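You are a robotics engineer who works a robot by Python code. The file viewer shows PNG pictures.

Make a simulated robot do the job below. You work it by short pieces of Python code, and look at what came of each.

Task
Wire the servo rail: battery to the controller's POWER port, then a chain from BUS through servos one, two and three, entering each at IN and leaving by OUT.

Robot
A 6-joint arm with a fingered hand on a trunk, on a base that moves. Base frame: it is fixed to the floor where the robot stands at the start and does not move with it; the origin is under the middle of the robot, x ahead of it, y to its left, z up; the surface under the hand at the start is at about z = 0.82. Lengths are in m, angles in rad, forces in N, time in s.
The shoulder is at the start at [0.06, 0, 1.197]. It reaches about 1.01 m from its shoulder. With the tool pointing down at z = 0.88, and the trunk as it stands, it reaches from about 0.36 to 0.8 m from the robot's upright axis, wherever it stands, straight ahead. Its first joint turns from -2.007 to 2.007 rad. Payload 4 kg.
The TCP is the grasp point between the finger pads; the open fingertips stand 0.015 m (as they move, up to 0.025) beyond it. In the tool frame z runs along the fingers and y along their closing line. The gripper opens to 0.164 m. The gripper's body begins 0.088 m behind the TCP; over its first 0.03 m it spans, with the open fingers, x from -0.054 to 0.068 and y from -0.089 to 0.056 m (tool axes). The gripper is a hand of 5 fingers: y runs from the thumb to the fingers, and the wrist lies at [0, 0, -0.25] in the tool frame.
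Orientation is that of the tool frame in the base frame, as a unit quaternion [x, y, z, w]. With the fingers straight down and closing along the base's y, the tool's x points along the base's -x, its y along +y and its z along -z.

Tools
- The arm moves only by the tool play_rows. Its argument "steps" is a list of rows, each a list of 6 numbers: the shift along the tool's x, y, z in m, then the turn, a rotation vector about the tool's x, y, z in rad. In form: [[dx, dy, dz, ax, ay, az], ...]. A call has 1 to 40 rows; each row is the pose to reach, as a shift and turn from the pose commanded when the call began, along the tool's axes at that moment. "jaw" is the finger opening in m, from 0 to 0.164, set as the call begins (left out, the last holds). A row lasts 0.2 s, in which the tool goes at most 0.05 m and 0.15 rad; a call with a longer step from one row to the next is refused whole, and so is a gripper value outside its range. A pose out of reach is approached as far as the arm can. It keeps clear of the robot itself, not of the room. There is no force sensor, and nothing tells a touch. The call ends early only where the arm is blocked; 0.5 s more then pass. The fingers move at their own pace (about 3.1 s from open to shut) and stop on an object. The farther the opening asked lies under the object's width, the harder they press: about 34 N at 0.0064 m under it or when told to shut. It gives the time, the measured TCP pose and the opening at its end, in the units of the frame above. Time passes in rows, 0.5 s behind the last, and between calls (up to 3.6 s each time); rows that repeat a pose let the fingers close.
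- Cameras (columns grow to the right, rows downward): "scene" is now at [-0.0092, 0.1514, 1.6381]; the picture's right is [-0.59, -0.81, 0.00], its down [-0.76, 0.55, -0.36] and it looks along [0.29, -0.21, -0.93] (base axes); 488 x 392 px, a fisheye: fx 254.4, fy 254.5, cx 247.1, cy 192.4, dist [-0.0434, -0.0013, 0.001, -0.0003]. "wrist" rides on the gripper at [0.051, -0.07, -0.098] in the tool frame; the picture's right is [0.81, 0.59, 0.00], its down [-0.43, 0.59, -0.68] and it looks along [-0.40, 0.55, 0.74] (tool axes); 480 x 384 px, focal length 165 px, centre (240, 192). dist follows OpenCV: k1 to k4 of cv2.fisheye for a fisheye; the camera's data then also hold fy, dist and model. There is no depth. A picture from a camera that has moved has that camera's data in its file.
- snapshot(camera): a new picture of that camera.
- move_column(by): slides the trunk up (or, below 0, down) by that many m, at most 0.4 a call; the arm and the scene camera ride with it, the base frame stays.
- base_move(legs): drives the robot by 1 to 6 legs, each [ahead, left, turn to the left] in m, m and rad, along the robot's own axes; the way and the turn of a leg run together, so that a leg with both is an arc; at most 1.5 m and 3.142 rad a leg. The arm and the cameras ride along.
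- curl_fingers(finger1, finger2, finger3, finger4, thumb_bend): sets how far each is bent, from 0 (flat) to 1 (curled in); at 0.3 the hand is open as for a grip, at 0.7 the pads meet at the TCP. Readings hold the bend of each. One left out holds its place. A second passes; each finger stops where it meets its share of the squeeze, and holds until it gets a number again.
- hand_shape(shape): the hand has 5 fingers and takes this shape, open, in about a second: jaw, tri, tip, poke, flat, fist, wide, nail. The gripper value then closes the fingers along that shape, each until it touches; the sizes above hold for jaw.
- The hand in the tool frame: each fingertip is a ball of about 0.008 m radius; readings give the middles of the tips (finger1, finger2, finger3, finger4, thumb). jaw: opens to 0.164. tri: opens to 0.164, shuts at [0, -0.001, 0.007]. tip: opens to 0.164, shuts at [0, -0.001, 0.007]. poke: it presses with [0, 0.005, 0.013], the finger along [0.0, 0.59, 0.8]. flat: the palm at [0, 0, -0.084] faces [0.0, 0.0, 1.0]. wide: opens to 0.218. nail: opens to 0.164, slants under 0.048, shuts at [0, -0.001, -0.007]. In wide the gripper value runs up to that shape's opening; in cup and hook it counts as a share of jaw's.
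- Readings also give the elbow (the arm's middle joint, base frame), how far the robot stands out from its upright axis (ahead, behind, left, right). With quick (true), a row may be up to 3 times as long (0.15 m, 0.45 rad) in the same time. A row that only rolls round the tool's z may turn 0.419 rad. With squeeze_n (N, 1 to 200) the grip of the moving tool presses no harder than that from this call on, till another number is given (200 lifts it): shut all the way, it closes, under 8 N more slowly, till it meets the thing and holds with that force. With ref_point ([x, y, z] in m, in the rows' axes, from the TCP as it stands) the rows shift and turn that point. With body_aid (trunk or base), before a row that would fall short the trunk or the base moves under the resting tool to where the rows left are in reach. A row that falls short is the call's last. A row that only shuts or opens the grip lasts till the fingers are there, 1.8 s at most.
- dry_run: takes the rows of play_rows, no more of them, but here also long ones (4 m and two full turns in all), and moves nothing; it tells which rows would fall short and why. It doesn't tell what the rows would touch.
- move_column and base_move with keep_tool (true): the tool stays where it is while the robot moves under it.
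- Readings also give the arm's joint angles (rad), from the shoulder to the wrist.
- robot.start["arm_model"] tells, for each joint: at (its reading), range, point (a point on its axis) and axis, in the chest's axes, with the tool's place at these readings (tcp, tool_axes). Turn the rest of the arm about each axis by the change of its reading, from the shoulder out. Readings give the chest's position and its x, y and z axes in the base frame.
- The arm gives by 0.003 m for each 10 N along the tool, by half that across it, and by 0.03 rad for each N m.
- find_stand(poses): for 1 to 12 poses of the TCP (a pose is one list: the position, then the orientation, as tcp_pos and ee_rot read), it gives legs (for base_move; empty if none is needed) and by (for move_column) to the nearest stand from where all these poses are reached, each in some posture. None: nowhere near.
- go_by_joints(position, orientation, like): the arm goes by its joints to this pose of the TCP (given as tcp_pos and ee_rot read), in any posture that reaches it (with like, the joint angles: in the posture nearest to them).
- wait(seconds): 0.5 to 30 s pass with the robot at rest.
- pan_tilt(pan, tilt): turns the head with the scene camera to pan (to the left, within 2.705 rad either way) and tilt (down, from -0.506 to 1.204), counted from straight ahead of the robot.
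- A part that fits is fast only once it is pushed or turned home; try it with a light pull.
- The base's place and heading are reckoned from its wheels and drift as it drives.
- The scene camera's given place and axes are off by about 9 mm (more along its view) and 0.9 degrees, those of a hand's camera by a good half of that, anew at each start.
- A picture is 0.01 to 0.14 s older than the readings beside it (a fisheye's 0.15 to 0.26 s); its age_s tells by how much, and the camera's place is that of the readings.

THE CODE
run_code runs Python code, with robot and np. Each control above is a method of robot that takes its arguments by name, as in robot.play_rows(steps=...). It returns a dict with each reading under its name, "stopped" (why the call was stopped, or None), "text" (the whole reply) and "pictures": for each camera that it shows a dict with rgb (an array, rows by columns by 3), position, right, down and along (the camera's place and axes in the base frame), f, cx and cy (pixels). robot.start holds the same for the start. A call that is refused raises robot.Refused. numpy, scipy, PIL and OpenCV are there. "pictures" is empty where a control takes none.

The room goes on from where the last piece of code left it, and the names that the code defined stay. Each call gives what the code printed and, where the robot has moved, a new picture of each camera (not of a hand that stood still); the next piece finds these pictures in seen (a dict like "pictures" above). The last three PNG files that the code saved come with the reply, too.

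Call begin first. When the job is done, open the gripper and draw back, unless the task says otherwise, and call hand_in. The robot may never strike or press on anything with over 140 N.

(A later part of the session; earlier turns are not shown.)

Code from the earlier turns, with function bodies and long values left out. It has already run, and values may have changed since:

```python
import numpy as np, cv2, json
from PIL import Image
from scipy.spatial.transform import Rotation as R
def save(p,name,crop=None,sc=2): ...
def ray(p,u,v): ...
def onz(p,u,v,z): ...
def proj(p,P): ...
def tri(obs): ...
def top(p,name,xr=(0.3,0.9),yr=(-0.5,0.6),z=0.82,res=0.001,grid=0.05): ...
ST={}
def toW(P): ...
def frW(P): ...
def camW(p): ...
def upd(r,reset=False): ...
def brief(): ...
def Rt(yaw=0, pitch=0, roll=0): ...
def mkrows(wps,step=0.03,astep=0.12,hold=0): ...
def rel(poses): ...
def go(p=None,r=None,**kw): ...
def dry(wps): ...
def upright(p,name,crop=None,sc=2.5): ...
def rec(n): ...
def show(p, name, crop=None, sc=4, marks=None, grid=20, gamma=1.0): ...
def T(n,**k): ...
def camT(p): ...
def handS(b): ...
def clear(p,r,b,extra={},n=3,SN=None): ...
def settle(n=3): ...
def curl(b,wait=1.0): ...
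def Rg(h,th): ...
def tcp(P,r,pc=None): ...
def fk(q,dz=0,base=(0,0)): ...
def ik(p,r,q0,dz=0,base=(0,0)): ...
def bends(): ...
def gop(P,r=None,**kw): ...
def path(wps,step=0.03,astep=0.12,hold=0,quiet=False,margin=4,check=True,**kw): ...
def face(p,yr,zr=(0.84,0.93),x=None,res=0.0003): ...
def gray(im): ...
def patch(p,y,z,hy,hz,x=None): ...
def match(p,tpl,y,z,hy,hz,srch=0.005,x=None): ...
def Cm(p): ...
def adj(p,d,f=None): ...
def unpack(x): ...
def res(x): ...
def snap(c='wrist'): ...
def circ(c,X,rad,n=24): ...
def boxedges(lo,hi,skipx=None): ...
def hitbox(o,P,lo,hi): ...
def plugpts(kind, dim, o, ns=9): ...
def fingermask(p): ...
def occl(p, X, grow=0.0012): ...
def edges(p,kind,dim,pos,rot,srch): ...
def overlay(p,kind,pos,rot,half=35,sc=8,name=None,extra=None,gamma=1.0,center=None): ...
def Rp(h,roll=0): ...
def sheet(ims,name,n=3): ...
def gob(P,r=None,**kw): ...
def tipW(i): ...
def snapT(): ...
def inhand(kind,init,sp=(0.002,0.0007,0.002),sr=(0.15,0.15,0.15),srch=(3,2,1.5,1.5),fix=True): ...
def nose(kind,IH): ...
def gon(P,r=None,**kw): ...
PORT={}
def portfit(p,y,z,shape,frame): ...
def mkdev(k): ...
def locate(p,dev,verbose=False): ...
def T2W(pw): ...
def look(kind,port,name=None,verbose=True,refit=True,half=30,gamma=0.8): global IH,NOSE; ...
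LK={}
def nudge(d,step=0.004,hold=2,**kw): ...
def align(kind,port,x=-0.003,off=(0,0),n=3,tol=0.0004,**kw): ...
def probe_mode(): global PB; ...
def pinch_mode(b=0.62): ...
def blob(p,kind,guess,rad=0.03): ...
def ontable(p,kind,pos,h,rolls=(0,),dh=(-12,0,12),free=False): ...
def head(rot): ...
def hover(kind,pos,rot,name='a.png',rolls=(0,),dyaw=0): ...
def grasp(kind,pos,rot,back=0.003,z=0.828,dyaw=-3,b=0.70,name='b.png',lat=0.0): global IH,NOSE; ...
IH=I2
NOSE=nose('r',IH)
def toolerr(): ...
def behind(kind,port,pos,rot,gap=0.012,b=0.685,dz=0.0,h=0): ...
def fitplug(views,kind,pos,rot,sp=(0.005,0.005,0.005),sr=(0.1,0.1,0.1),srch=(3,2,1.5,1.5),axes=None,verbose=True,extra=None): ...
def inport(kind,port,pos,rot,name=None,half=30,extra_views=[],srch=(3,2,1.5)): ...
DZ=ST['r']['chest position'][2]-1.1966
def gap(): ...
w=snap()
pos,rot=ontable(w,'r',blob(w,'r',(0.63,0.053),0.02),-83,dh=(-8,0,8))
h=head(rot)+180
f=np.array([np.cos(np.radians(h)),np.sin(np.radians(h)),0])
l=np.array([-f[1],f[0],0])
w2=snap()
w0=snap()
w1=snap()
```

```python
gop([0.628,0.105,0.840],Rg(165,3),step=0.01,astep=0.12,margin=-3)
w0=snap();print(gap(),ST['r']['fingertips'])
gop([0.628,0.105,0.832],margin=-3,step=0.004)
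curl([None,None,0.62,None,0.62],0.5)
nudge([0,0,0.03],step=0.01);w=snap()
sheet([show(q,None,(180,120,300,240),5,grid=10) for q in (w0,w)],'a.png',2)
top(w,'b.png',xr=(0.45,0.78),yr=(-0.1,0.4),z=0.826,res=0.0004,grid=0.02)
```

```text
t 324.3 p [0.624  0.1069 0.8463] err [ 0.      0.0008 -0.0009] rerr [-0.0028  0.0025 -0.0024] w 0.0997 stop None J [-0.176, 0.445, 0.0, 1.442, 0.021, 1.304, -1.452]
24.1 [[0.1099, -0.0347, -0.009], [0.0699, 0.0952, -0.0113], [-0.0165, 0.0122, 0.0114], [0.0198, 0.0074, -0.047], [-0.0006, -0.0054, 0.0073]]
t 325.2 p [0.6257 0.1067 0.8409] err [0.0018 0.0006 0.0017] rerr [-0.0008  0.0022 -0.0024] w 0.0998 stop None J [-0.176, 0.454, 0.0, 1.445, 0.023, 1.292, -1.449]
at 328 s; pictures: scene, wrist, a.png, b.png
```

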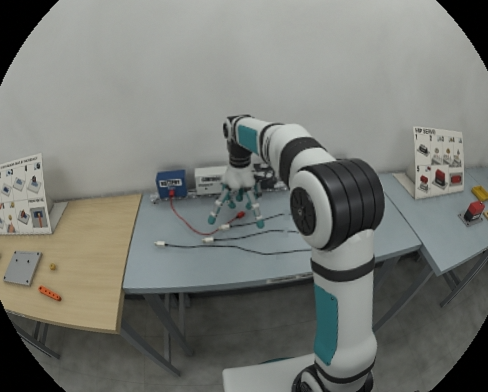

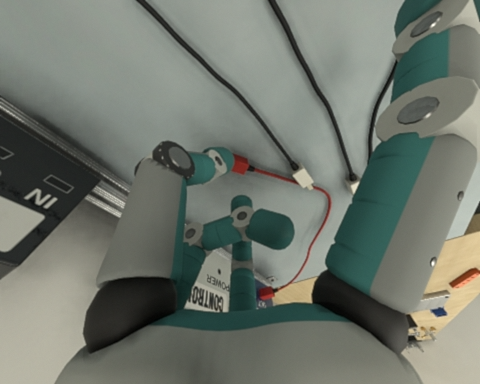

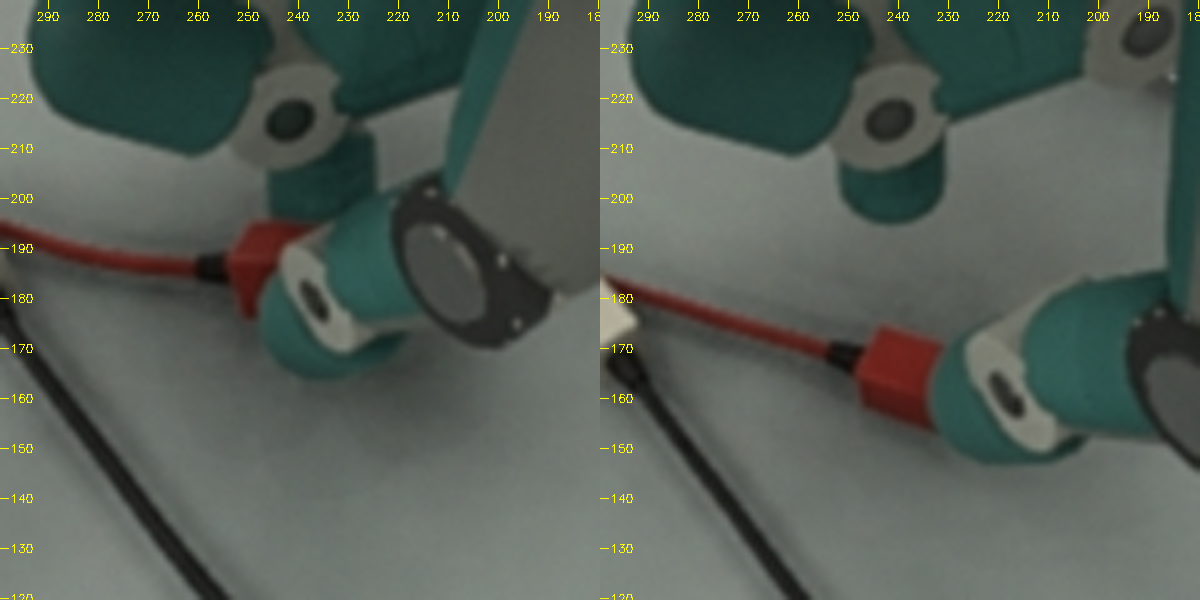

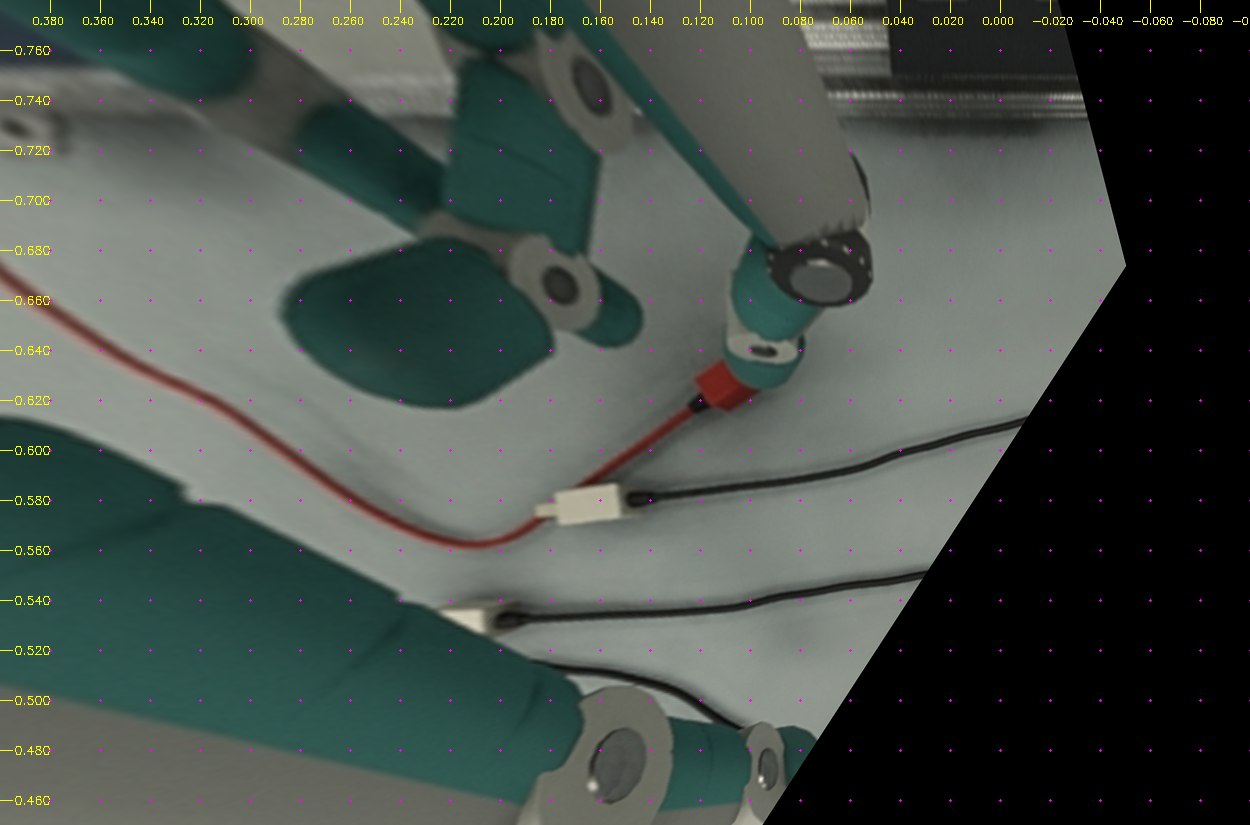

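```python
gop([0.60,0.09,0.875],Rg(100,10),quiet=True)
gop([0.60,0.09,0.89],Rg(-10,25),quiet=True,hold=3)
w=snap();pos,rot=ontable(w,'r',blob(w,'r',(0.628,0.106),0.02),-53,dh=(-8,0,8));overlay(w,'r',pos,rot,25,12,'a.png')
for h in (-56,-52,-48,-44):
    r=Rg(h,35);q,e=ik(tcp(pos+[0,0,0.003],r),r,np.array([-0.2,0.4,0,1.6,-0.6,1.2,3.0]),DZ)
    print(h,q.round(2),[(float(a),b,c) for a,b,c in clear(tcp(pos+[0,0,0.005],r),r,[0,0,0.64,1,0.64],n=4)],[(float(a),b,c) for a,b,c in clear(tcp(pos+[0,0,0.005],r),r,[0.45,0,0.64,1,0.64],n=4)])
```

```text
plug [0.6277 0.1044 0.8259] rpy [ -0.2  -0.3 -56.6] score 0.62
-56 [-0.43  0.36  0.    1.7  -0.7   1.08  3.01] [(1.9, 'table', 'f3.2'), (14.7, 'ctl', 'f1.2'), (33.0, 's2', 'f1.2'), (47.4, 'rail', 'f1.2')] [(1.9, 'table', 'f3.2'), (32.1, 'ctl', 'cam'), (40.2, 'rail', 'f1.2'), (56.6, 's2', 'f1.2')]
-52 [-0.43  0.34  0.    1.74 -0.71  1.03  2.96] [(1.9, 'table', 'f3.2'), (9.7, 'ctl', 'f1.2'), (39.7, 's2', 'f1.2'), (47.3, 'rail', 'f1.2')] [(1.9, 'table', 'f3.2'), (36.4, 'ctl', 'f1.1'), (39.3, 'rail', 'f1.2'), (58.6, 's2', 'f1.2')]
-48 [-0.42  0.31  0.    1.77 -0.72  0.98  2.91] [(1.9, 'table', 'f3.2'), (4.4, 'ctl', 'f1.2'), (46.6, 's2', 'f1.2'), (47.3, 'rail', 'f1.2')] [(1.9, 'table', 'f3.2'), (35.6, 'ctl', 'f1.1'), (38.6, 'rail', 'f1.2'), (60.9, 's2', 'f1.2')]
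-44 [-0.42  0.29  0.    1.81 -0.72  0.93  2.85] [(-1.3, 'ctl', 'f1.2'), (1.9, 'table', 'f3.2'), (47.3, 'rail', 'f1.2'), (53.5, 's2', 'f1.2')] [(1.9, 'table', 'f3.2'), (35.4, 'ctl', 'f1.1'), (38.1, 'rail', 'f1.2'), (63.6, 's2', 'f1.2')]
at 335 s; pictures: scene, wrist, a.png
```

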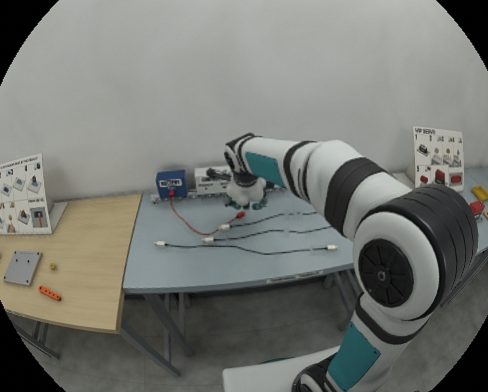

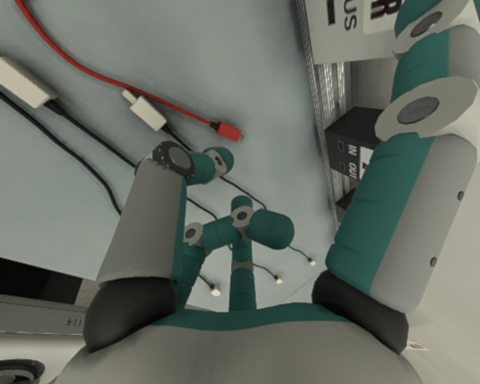

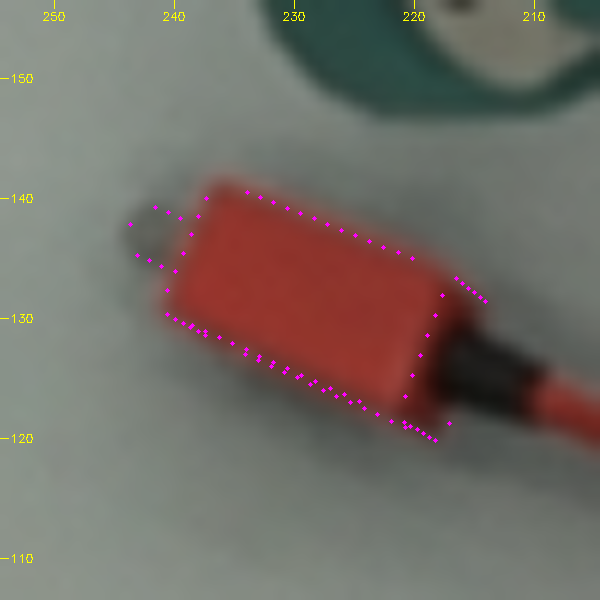

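```python
def column(by):
    cp,cR=ST['cp'],ST['cR'];p0=ST['p']
    r=upd(robot.move_column(by=by,keep_tool=True));print('chest',r['chest position'],[v for k,v in r.items() if 'reach' in k])
    upd(r,True);settle();brief()
def terr(w=None):
    w=w or snap();return (ST['p']+T2W(w)[0])/2-ST['cp']
def grasp(kind,pos,rot,back=0.003,z=0.8312,dyaw=-2,b=0.70,name='b.png',lat=0.0):
    global IH,NOSE
    h=head(rot);f=np.array([np.cos(np.radians(h)),np.sin(np.radians(h)),0]);l=np.array([-f[1],f[0],0]);r=Rg(h+dyaw,35)
    P=np.r_[pos[:2],z]-back*f+lat*l
    curl([None,None,0.64,None,0.64],0)
    gop(P+[0,0,0.012],r,quiet=True,hold=1,step=0.008);e1=terr()
    gop(P+[0,0,0.004],r,hold=2,margin=-3,step=0.004,quiet=True);e2=terr()
    e=0.35*e1+0.65*e2;print('track err',e1*1000,e2*1000)
    gop(P-e,r,hold=2,margin=-4,step=0.004,quiet=True)
    w0=snap();print('err',(terr(w0)-e)*1000,'tips',tipW(2),tipW(4))
    curl([None,None,b,None,b],1.0);print('tips',tipW(2),tipW(4),ST['r']['bend'],gap())
    w1=snap()
    pos,rot,_=fitplug([w1],kind,pos+0.002*f,R.from_euler('z',4,degrees=True)*rot,sp=(0.003,0.003,0.0008),sr=(0.08,0.05,0.15) if kind=='r' else (0.08,0.05,0.15),srch=(4,3,2,1.5))
    tp_,tr=T2W(w1);IH=(tr.inv().apply(pos-tp_),tr.inv()*rot)
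    IH,p,q=inhand(kind,IH,sr=(0.08,0.04,0.15));ims=[show(w0,None,(215,145,275,205),10,grid=10),overlay(q,kind,*IH,30,10)]
    go(ST['cp']+[0,0,0.015],step=0.005,margin=-5,hold=2,quiet=True)
    IH,p,q=inhand(kind,IH,sr=(0.08,0.04,0.15));ims.append(overlay(q,kind,*IH,30,10));NOSE=nose(kind,IH);print(q['tips'][[2,4]].ravel())
    sheet(ims,name,3)
column(-0.06)
pos,rot=hover('r',pos,rot)
grasp('r',pos,rot,dyaw=0)
```

```text
chest [0.1369, -0.1246, 0.8258] []
t 337.1 p [0.6    0.092  0.8984] err [ 0.0002  0.0002 -0.0005] rerr [0. 0. 0.] w 0.0963 stop None J [-0.246, 0.016, 0.0, 1.784, -0.218, 0.948, 1.772]
t 340.2 p [0.6268 0.1151 0.8556] err [ 0.0008 -0.0029 -0.0008] rerr [ 0.0063 -0.0035  0.0066] w 0.0963 stop None J [-0.449, 0.3, 0.0, 1.59, -0.646, 1.225, 2.908]
plug [0.6263 0.1054 0.8259] rpy [  0.1  -0.4 -54.2] score 0.39
track err [-0.5211 -1.3038 -1.0376] [-0.4753 -1.6756 -1.3918]
err [ 0.5982  0.3666 -0.3277] tips [0.6087 0.0976 0.8298] [0.6412 0.1217 0.8309]
tips [0.6154 0.096  0.8302] [0.6308 0.1111 0.8358] [0.09, 0.01, 0.63, 1.0, 0.69] 22.4
fit [0.6278 0.1013 0.8257] rpy [  4.9  -0.7 -53.5] n 21
in hand: rel tips [ 5.0082  2.0494 -4.545 ] rpy [ 6.3 -2.4 12.3] nose [28.2171  1.3668 -3.8601] n 39 gap 22.4
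in hand: rel tips [ 4.8765  1.9774 -4.8974] rpy [12.4 -2.5 10.3] nose [28.133  -0.3699 -4.7956] n 33 gap 23.7
[-0.0097  0.0151  0.0126 -0.0003 -0.0054  0.0053]
at 347 s; pictures: scene, wrist, a.png, b.png
```

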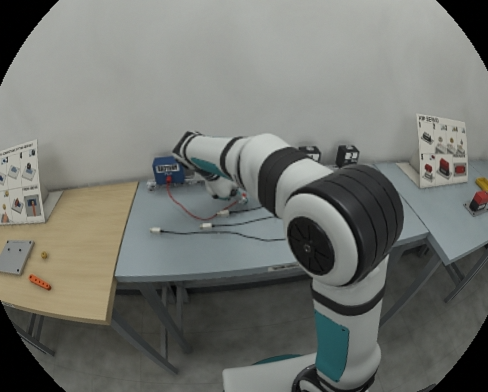

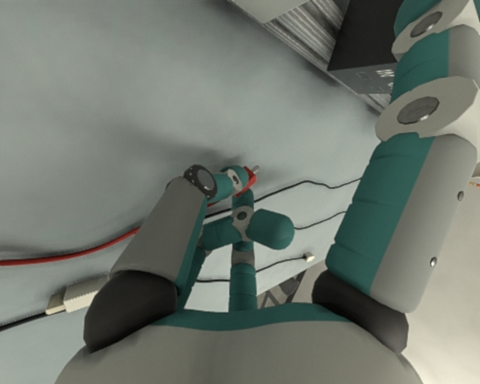

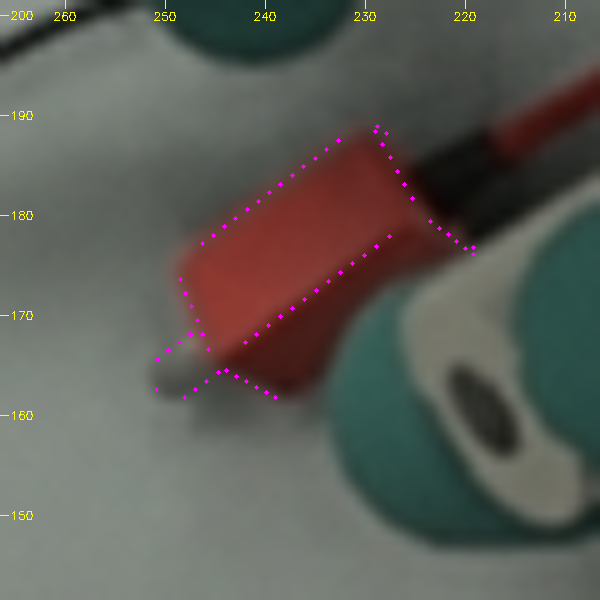

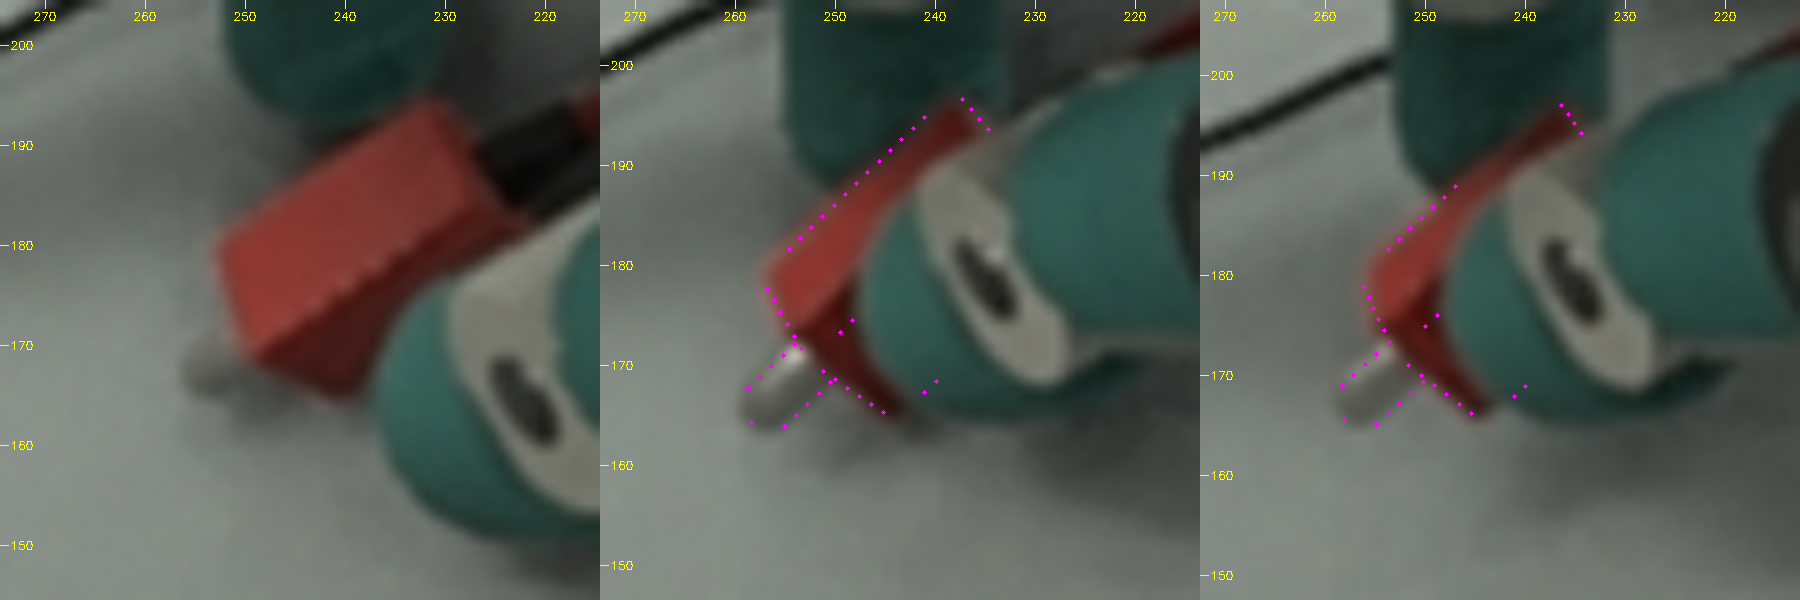

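```python
go(ST['cp']+[0,0,-0.0135],step=0.004,margin=-5,hold=1,quiet=True)
curl([None,None,0.62,None,0.62],0.5)
nudge([0,0,0.018],margin=-5)
h=head(rot);f=np.array([np.cos(np.radians(h)),np.sin(np.radians(h)),0]);l=np.array([-f[1],f[0],0])
nudge(-0.012*f+0.004*l,hold=3)
w=snap();pos,rot=ontable(w,'r',blob(w,'r',pos,0.02),h,dh=(-6,0,6));overlay(w,'r',pos,rot,25,12,'a.png')
def grasp(kind,pos,rot,back=0.003,z=0.8312,dyaw=-2,bt=0.672,bf=0.71,name='b.png',lat=0.0):
    global IH,NOSE
    h=head(rot);f=np.array([np.cos(np.radians(h)),np.sin(np.radians(h)),0]);l=np.array([-f[1],f[0],0]);r=Rg(h+dyaw,35)
    P=np.r_[pos[:2],z]-back*f+lat*l
    curl([None,None,0.64,None,0.64],0)
    gop(P+[0,0,0.012],r,quiet=True,hold=1,step=0.008);e1=terr()
    gop(P+[0,0,0.004],r,hold=2,margin=-3,step=0.004,quiet=True);e2=terr()
    e=0.35*e1+0.65*e2;print('track err',e1*1000,e2*1000)
    gop(P-e,r,hold=2,margin=-4,step=0.004,quiet=True)
    w0=snap();print('err',(terr(w0)-e)*1000,'tips',tipW(2),tipW(4))
    curl([None,None,None,None,bt],0);print('thumb',ST['r']['fingertips'][4],tipW(4));wa=snap()
    curl([None,None,bf,None,None],1.0);print('tips',tipW(2),tipW(4),ST['r']['bend'],gap())
    w1=snap()
    pos,rot,_=fitplug([w1],kind,pos+0.001*f,R.from_euler('z',3,degrees=True)*rot,sp=(0.003,0.003,0.0008),sr=(0.08,0.08,0.15),srch=(4,3,2,1.5))
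    tp_,tr=T2W(w1);IH=(tr.inv().apply(pos-tp_),tr.inv()*rot)
    IH,p,q=inhand(kind,IH,sr=(0.08,0.06,0.15));ims=[show(x,None,(215,145,275,205),10,grid=10) for x in (w0,wa)]+[overlay(q,kind,*IH,30,10)]
    go(ST['cp']+[0,0,0.015],step=0.005,margin=-5,hold=2,quiet=True)
    IH,p,q=inhand(kind,IH,sr=(0.08,0.06,0.15));ims.append(overlay(q,kind,*IH,30,10));NOSE=nose(kind,IH);print(q['tips'][[2,4]].ravel())
    sheet(ims,name,2)
grasp('r',pos,rot,dyaw=0)
```

```text
plug [0.6308 0.104  0.8259] rpy [  1.    0.5 -53. ] score 0.56
track err [ 0.5522 -1.3276 -1.9203] [-0.1764 -1.5464 -2.0526]
err [ 0.213  -0.1547  0.6777] tips [0.6148 0.0955 0.8316] [0.6442 0.1191 0.8322]
thumb [0.0001, -0.0141, 0.0059] [0.6405 0.1145 0.8335]
tips [0.6239 0.0982 0.8338] [0.642  0.1155 0.8321] [0.09, 0.01, 0.69, 1.0, 0.67] 25.1
fit [0.6332 0.103  0.826 ] rpy [  0.4  -5.7 -44.2] n 26
in hand: rel tips [ 3.7291  0.4284 -6.5558] rpy [-1.7 -2.7 13.2] nose [25.8538  8.1149 -4.9364] n 40 gap 25.1
in hand: rel tips [ 3.7701  0.4092 -6.6263] rpy [-1.7 -1.7 13.1] nose [25.9138  8.0742 -5.3594] n 40 gap 25.1
[-0.0044  0.0087  0.0074  0.0001 -0.016   0.0071]
at 361 s; pictures: scene, wrist, a.png, b.png
```

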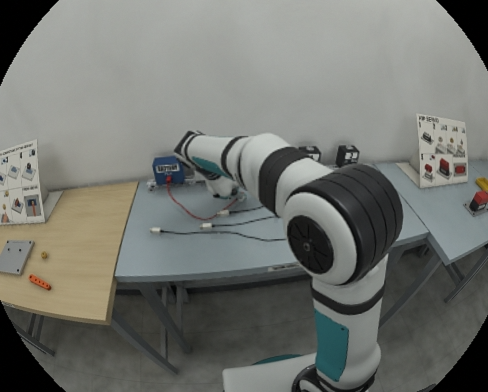

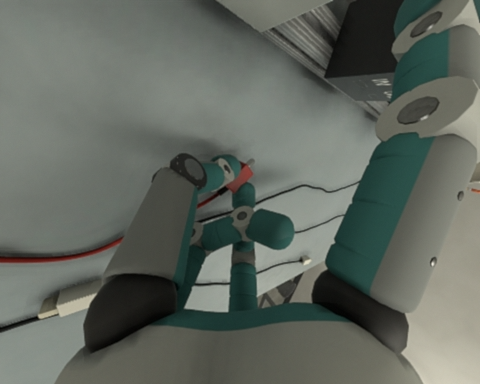

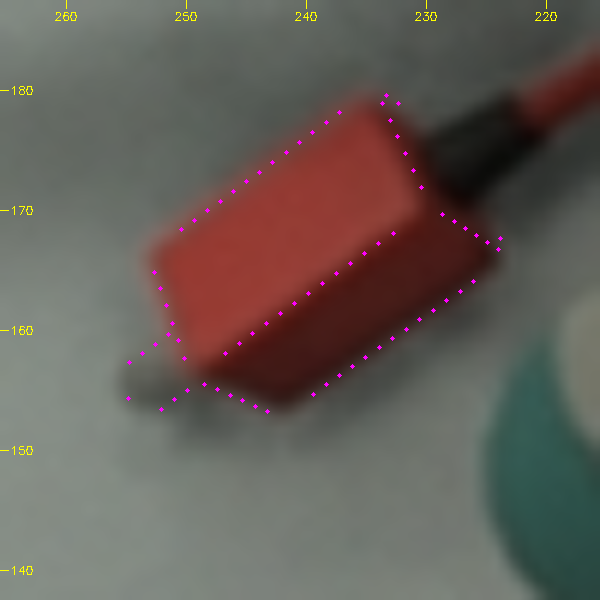

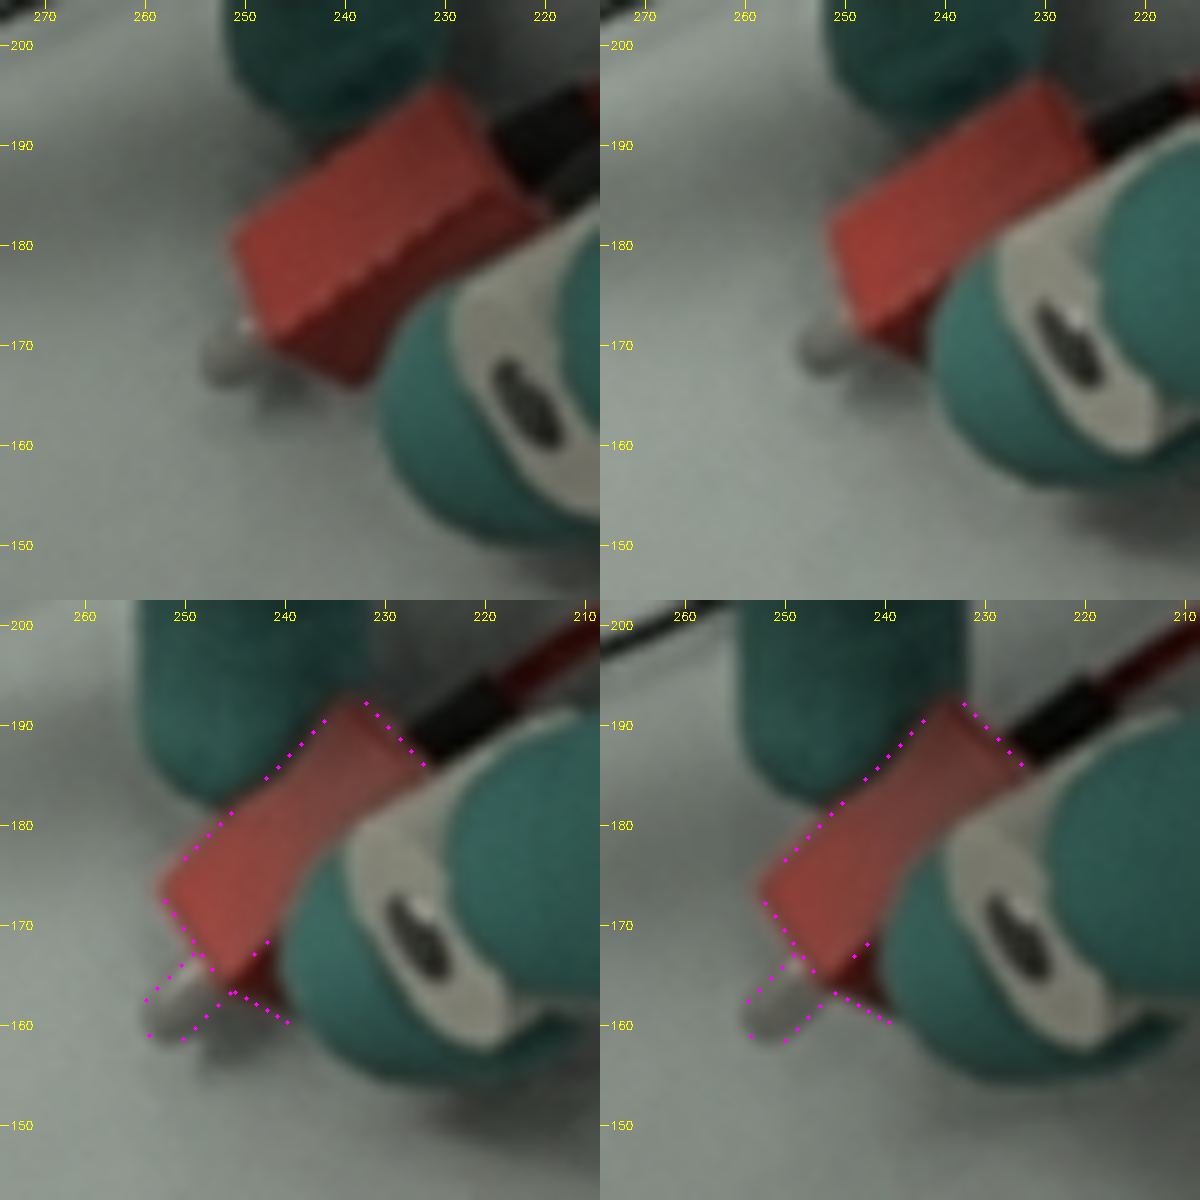

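```python
def putdown(kind,dz,rolls=(0,)):
    w=snap();tp_,tr=T2W(w);pos=tp_+tr.apply(IH[0]);h=head(tr*IH[1])
    go(ST['cp']+[0,0,dz],step=0.004,margin=-5,hold=1,quiet=True)
    curl([None,None,0.62,None,0.62],0.5)
    nudge([0,0,0.018],margin=-5)
    f=np.array([np.cos(np.radians(h)),np.sin(np.radians(h)),0]);l=np.array([-f[1],f[0],0])
    nudge(-0.012*f+0.004*l,hold=3)
    w=snap();pos,rot=ontable(w,kind,blob(w,kind,pos,0.02),h,dh=(-10,-5,0,5),rolls=rolls);overlay(w,kind,pos,rot,25,12,'a.png');return pos,rot
def grasp(kind,pos,rot,back=0.003,z=0.8298,dyaw=-5,bt=0.68,bf=0.715,name='b.png',lat=0.0005):
    global IH,NOSE
    h=head(rot);f=np.array([np.cos(np.radians(h)),np.sin(np.radians(h)),0]);l=np.array([-f[1],f[0],0]);r=Rg(h+dyaw,35)
    P=np.r_[pos[:2],z]-back*f+lat*l
    curl([None,None,0.64,None,0.64],0)
    gop(P+[0,0,0.012],r,quiet=True,hold=1,step=0.008);e1=terr()
    gop(P+[0,0,0.0045],r,hold=2,margin=-3,step=0.004,quiet=True);e2=terr()
    e=0.35*e1+0.65*e2;print('track err',e1*1000,e2*1000)
    curl([None,None,0.655,None,None],0);curl([None,None,None,None,bt],0)
    gop(P-e,r,hold=2,margin=-4,step=0.004,quiet=True)
    w0=snap();print('err',(terr(w0)-e)*1000,'tips',tipW(2),tipW(4))
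    curl([None,None,bf,None,None],1.0);print('tips',tipW(2),tipW(4),ST['r']['bend'],gap())
    w1=snap()
    pos,rot,_=fitplug([w1],kind,pos+0.001*f,R.from_euler('z',3,degrees=True)*rot,sp=(0.003,0.003,0.0008),sr=(0.08,0.08,0.15),srch=(4,3,2,1.5))
    tp_,tr=T2W(w1);IH=(tr.inv().apply(pos-tp_),tr.inv()*rot)
    IH,p,q=inhand(kind,IH,sr=(0.08,0.06,0.15));ims=[show(w0,None,(215,145,275,205),10,grid=10),overlay(q,kind,*IH,30,10)]
    go(ST['cp']+[0,0,0.015],step=0.005,margin=-5,hold=2,quiet=True)
    IH,p,q=inhand(kind,IH,sr=(0.08,0.06,0.15));ims.append(overlay(q,kind,*IH,30,10));NOSE=nose(kind,IH);print(q['tips'][[2,4]].ravel())
    sheet(ims,name,3)
pos,rot=putdown('r',-0.0145)
grasp('r',pos,rot)
```

```text
plug [0.6345 0.1056 0.8258] rpy [  0.4   0.6 -51.1] score 0.42
track err [-0.7381 -2.1296 -1.0959] [-0.7367 -2.2046 -2.3638]
err [ 0.6659 -0.6451  0.1173] tips [0.6188 0.0985 0.8289] [0.6441 0.1127 0.8305]
tips [0.6239 0.0985 0.829 ] [0.6435 0.1134 0.8312] [0.09, 0.01, 0.66, 1.0, 0.68] 24.7
fit [0.6346 0.1037 0.8267] rpy [  2.7  -2.  -45.7] n 45
in hand: rel tips [ 3.5546  1.0192 -3.4968] rpy [ 3.7 -2.2 10.2] nose [25.4729  3.0626 -2.0764] n 43 gap 24.7
in hand: rel tips [ 3.5294  1.2882 -4.0917] rpy [ 5.2 -1.6 10.5] nose [25.5363  3.0675 -2.6257] n 42 gap 25.5
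[-0.0076  0.0131  0.008   0.     -0.0111  0.0057]
at 375 s; pictures: scene, wrist, a.png, b.png
```

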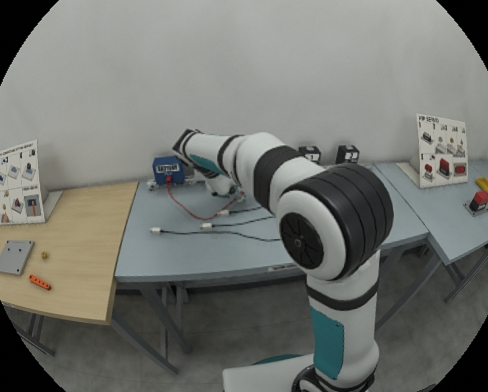

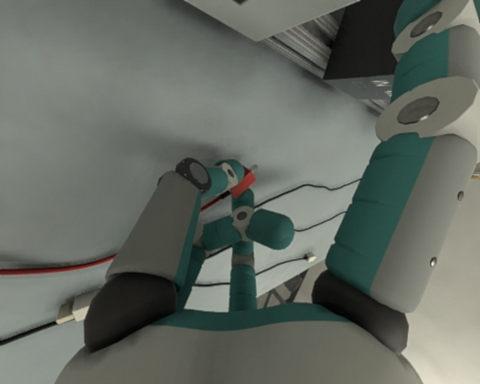

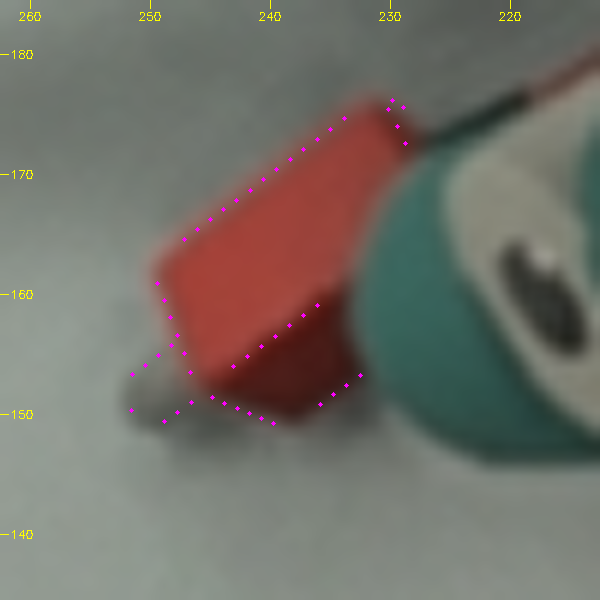

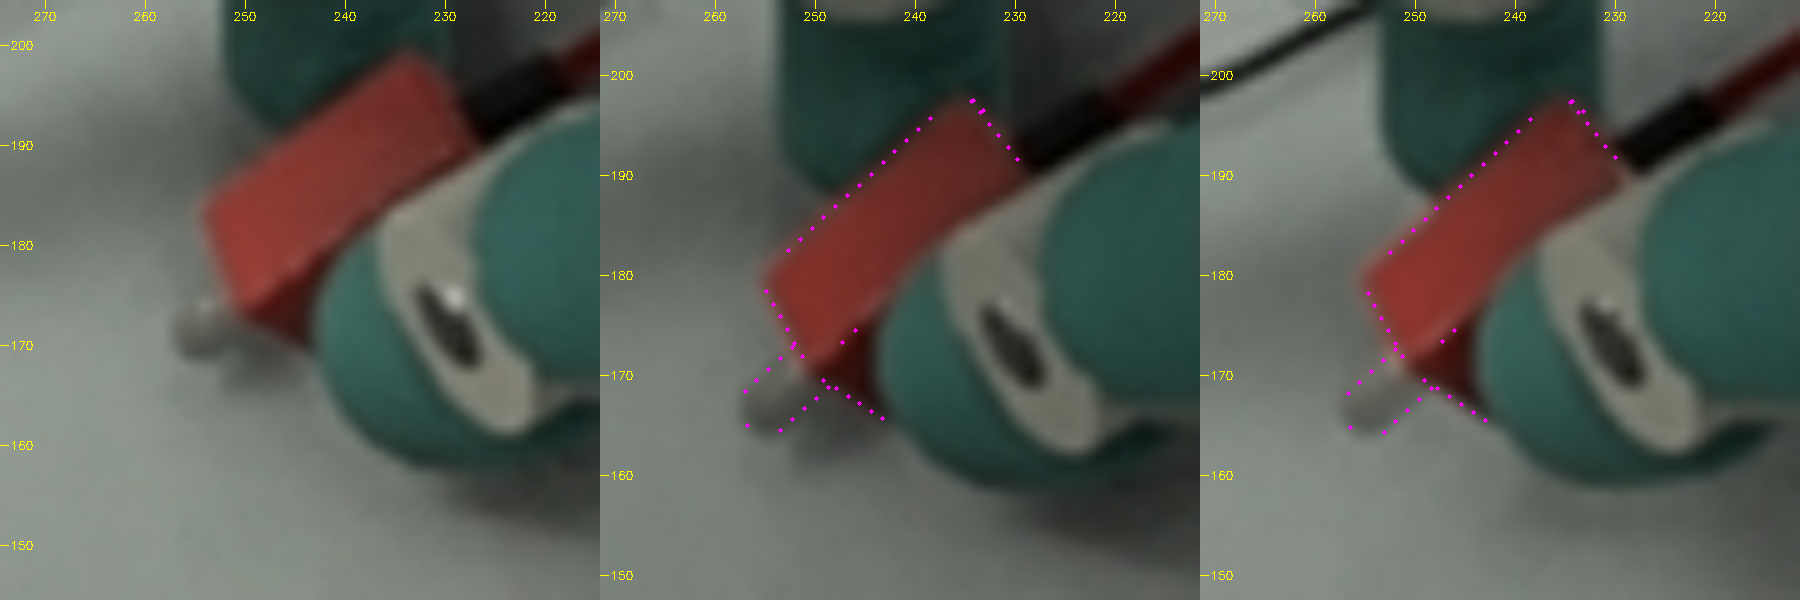

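```python
def rG():
    # tool orientation that brings the held plug to rpy 0
    return IH[1].inv()
def carry(port,kind,via=[],x=-0.025):
    global NOSE
    for P,h in via: gop(P,Rg(h,35),step=0.012,astep=0.08,quiet=True)
    G=Rg(0,35);yaw=head(G*IH[1])
    gon(PORT[port]+[x,0,0],Rg(-yaw,35),step=0.012,astep=0.08,hold=3,quiet=True)
    look(kind,port)
carry('POWER','r',via=[([0.625,0.108,0.875],-56),([0.645,0.18,0.875],-30)])
Image.fromarray(LK['im']).save('a.png');brief()
```

```text
in hand: rel tips [ 3.6925  0.8663 -4.3671] rpy [ 4.9 -1.9  9.4] nose [25.7674  2.2428 -2.8052] n 42 gap 25.5
loc [0.98, 0.97, 0.91, 0.98, 0.97, 0.96, 0.99, 0.98] shift [ 0.314  -0.2171 -0.5304] res 1.1
  nose-port mm [-24.51  -2.51  -0.68] plug rpy [ 5.1 -1.9 -1.1] | tool vs cmd [ 0.4 -1.7 -0.5] tips [ -7.6  13.1   8.    0.  -11.1   5.7]
t 380.0 p [0.6784 0.2103 0.8791] err [ 0.0013 -0.0012 -0.0008] rerr [ 0.0022  0.0028 -0.003 ] w 0.0979 stop None J [-0.459, 0.264, 0.0, 1.578, -0.473, 0.846, 2.136]
at 380 s; pictures: scene, wrist, a.png
```

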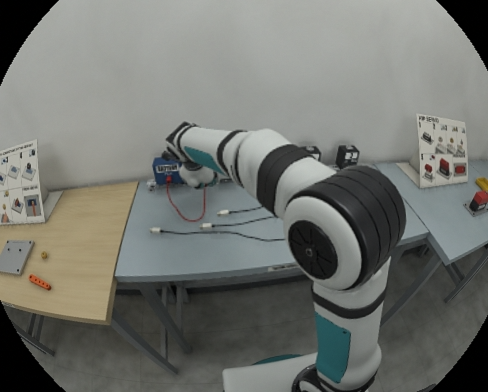

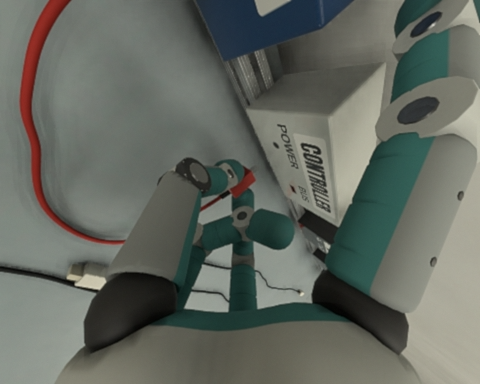

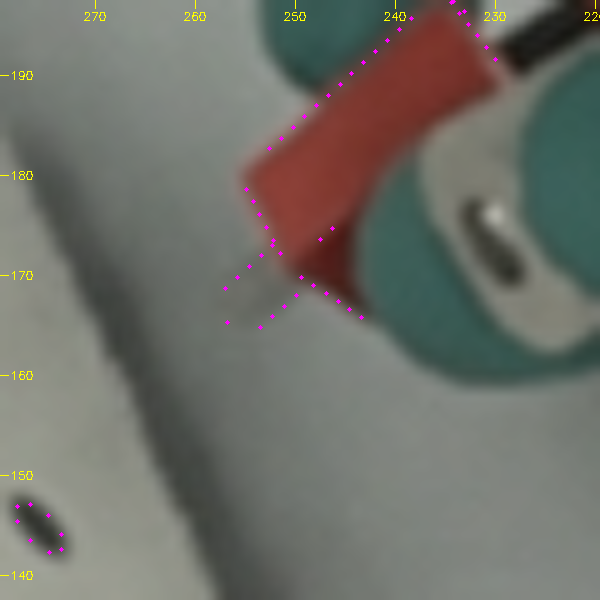

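```python
align('r','POWER',n=3);ims=[LK['im']]
def start(kind,port,n=5,target=0.0035,dz=-0.0003,dy=0,ims=None):
    G=Rg(0,35);x0=G.apply(IH[0])[0]
    e=LK['e'];nudge([-e[0]-0.0003,-0.6*e[1],-0.6*e[2]]);look(kind,port,verbose=False);ims.append(LK['im'])
    for i in range(n):
        nudge([0.002,dy,dz]);e=look(kind,port,verbose=False);ims.append(LK['im'])
        slip=x0-G.apply(IH[0])[0];print('   slip',round(slip*1000,1))
        if e[0]>target or slip>0.003: break
start('r','POWER',n=4,ims=ims);sheet(ims,'a.png',3);brief()
```

```text
in hand: rel tips [ 3.8528  0.8051 -4.356 ] rpy [ 4.3 -2.   9.2] nose [25.939   2.1049 -2.7588] n 42 gap 25.5
  nose-port mm [-3.34 -0.74 -0.91] plug rpy [ 4.4 -1.9 -1.3] | tool vs cmd [-0.1 -2.3 -1.4] tips [ -7.6  13.1   8.    0.  -11.1   5.7]
in hand: rel tips [ 3.7874  0.7179 -4.4823] rpy [ 4.1 -2.2  9.3] nose [25.8663  2.0415 -2.7919] n 37 gap 25.5
  nose-port mm [-2.64  0.24  0.16] plug rpy [ 4.1 -2.2 -1.2] | tool vs cmd [ 0.4 -2.  -1.2] tips [ -7.6  13.1   8.    0.  -11.1   5.7]
in hand: rel tips [ 3.8412  0.7593 -4.4972] rpy [ 3.4 -2.   9.2] nose [25.9266  2.058  -2.8718] n 43 gap 25.5
  nose-port mm [-0.81 -0.11 -0.13] plug rpy [ 3.4 -2.  -1.3] | tool vs cmd [-0.2 -2.2 -1.3] tips [ -7.6  13.1   8.    0.  -11.1   5.7]
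in hand: rel tips [ 3.457  0.773 -4.614] rpy [ 4.1 -0.6  9.9] nose [25.5098  2.3386 -3.5169] n 42 gap 25.5
  nose-port mm [ 1.1  -1.12 -0.97] plug rpy [ 4.1 -0.6 -0.6] | tool vs cmd [ 0.1 -3.5 -1.3] tips [ -7.6  13.1   8.    0.  -11.1   5.7]
   slip 0.3
in hand: rel tips [ 3.0114  0.6243 -4.5117] rpy [ 5.1 -2.3  8.9] nose [25.1135  1.792  -2.7777] n 43 gap 25.5
  nose-port mm [ 1.84 -0.66 -0.44] plug rpy [ 5.1 -2.3 -1.6] | tool vs cmd [-0.7 -2.6 -1.2] tips [ -7.6  13.1   8.    0.  -11.1   5.7]
   slip 0.8
in hand: rel tips [ 1.051   0.0594 -4.5955] rpy [ 6.5 -4.9  7.4] nose [22.8512  1.3956 -1.5762] n 42 gap 24.3
  nose-port mm [2.1 0.3 0.5] plug rpy [ 6.7 -4.7 -3.1] | tool vs cmd [-0.1 -1.7 -1.1] tips [ -7.9  11.6   7.7   0.6 -11.    5.1]
   slip 3.1
t 384.9 p [0.7077 0.2133 0.8785] err [ 0.0004 -0.0013 -0.002 ] rerr [ 0.0032  0.0004 -0.0001] w 0.098 stop None J [-0.44, 0.346, 0.0, 1.468, -0.452, 0.866, 2.098]
at 385 s; pictures: scene, wrist, a.png
```

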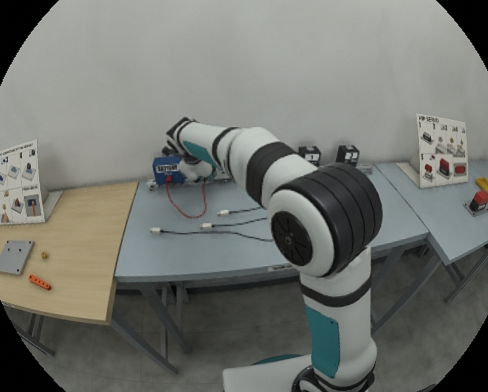

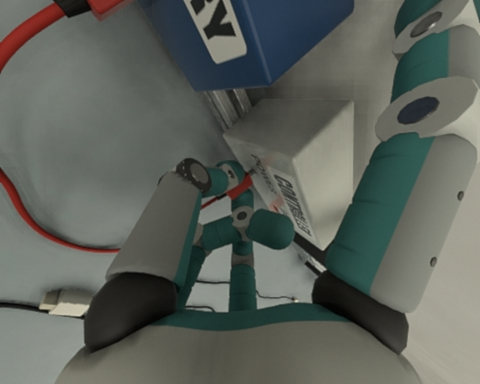

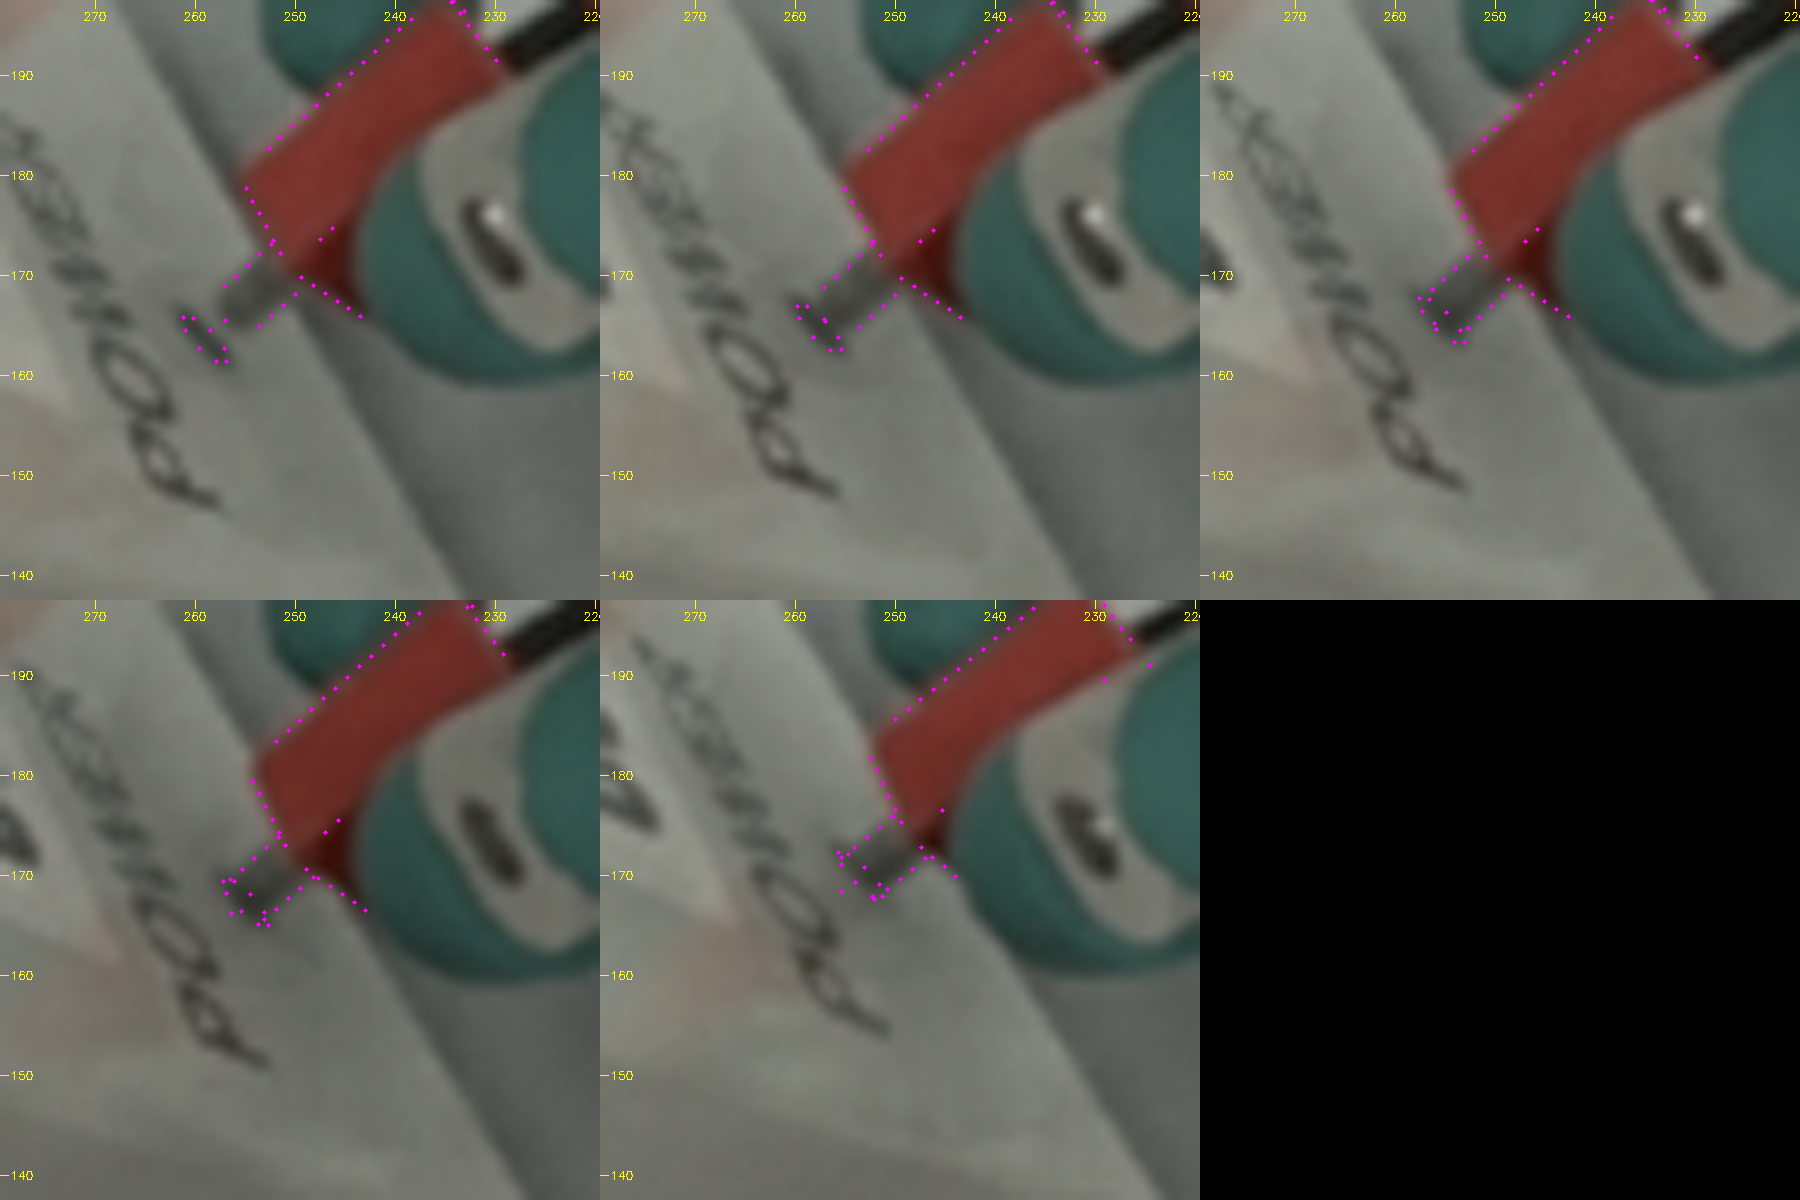

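```python
ims=[]
curl([None,None,0.715,None,None],0.5);print(ST['r']['bend']);look('r','POWER',verbose=False);ims.append(LK['im'])
for i in range(2):
    nudge([0.0015,0,0]);look('r','POWER',verbose=False);ims.append(LK['im'])
sheet(ims,'a.png',3);brief()
```

```text
[0.09, 0.01, 0.66, 1.0, 0.68]
in hand: rel tips [ 0.1568  1.0224 -5.5029] rpy [ 7.5 -6.2  8.2] nose [23.4527  0.8515 -2.0513] n 42 gap 23.9
  nose-port mm [2.44 0.05 0.28] plug rpy [ 7.7 -6.  -2.3] | tool vs cmd [-0.3 -1.3 -0.8] tips [-6.6 13.6  9.5  0.6 -8.8  5.2]
in hand: rel tips [ 0.0583  0.7943 -5.672 ] rpy [ 8.2 -6.9  8.1] nose [23.3313  0.5848 -1.9746] n 41 gap 23.9
  nose-port mm [ 2.95 -0.17  0.23] plug rpy [ 8.5 -6.6 -2.4] | tool vs cmd [-1.1 -1.3 -0.9] tips [-6.6 13.6  9.5  0.6 -8.8  5.2]
in hand: rel tips [ 0.1959  0.6958 -5.1064] rpy [ 9.  -6.2  8.6] nose [22.2905  0.5703 -2.4749] n 35 gap 23.1
  nose-port mm [ 3.51 -0.59 -0.07] plug rpy [ 9.2 -6.  -1.9] | tool vs cmd [-1.  -1.9 -0.7] tips [-8.2 12.7  9.8 -0.6 -8.6  4.9]
t 388.1 p [0.7106 0.2134 0.8797] err [ 0.0004 -0.0012 -0.0008] rerr [ 0.0032  0.0004 -0.0001] w 0.0986 stop None J [-0.438, 0.353, 0.0, 1.456, -0.449, 0.867, 2.093]
at 388 s; pictures: scene, wrist, a.png
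```

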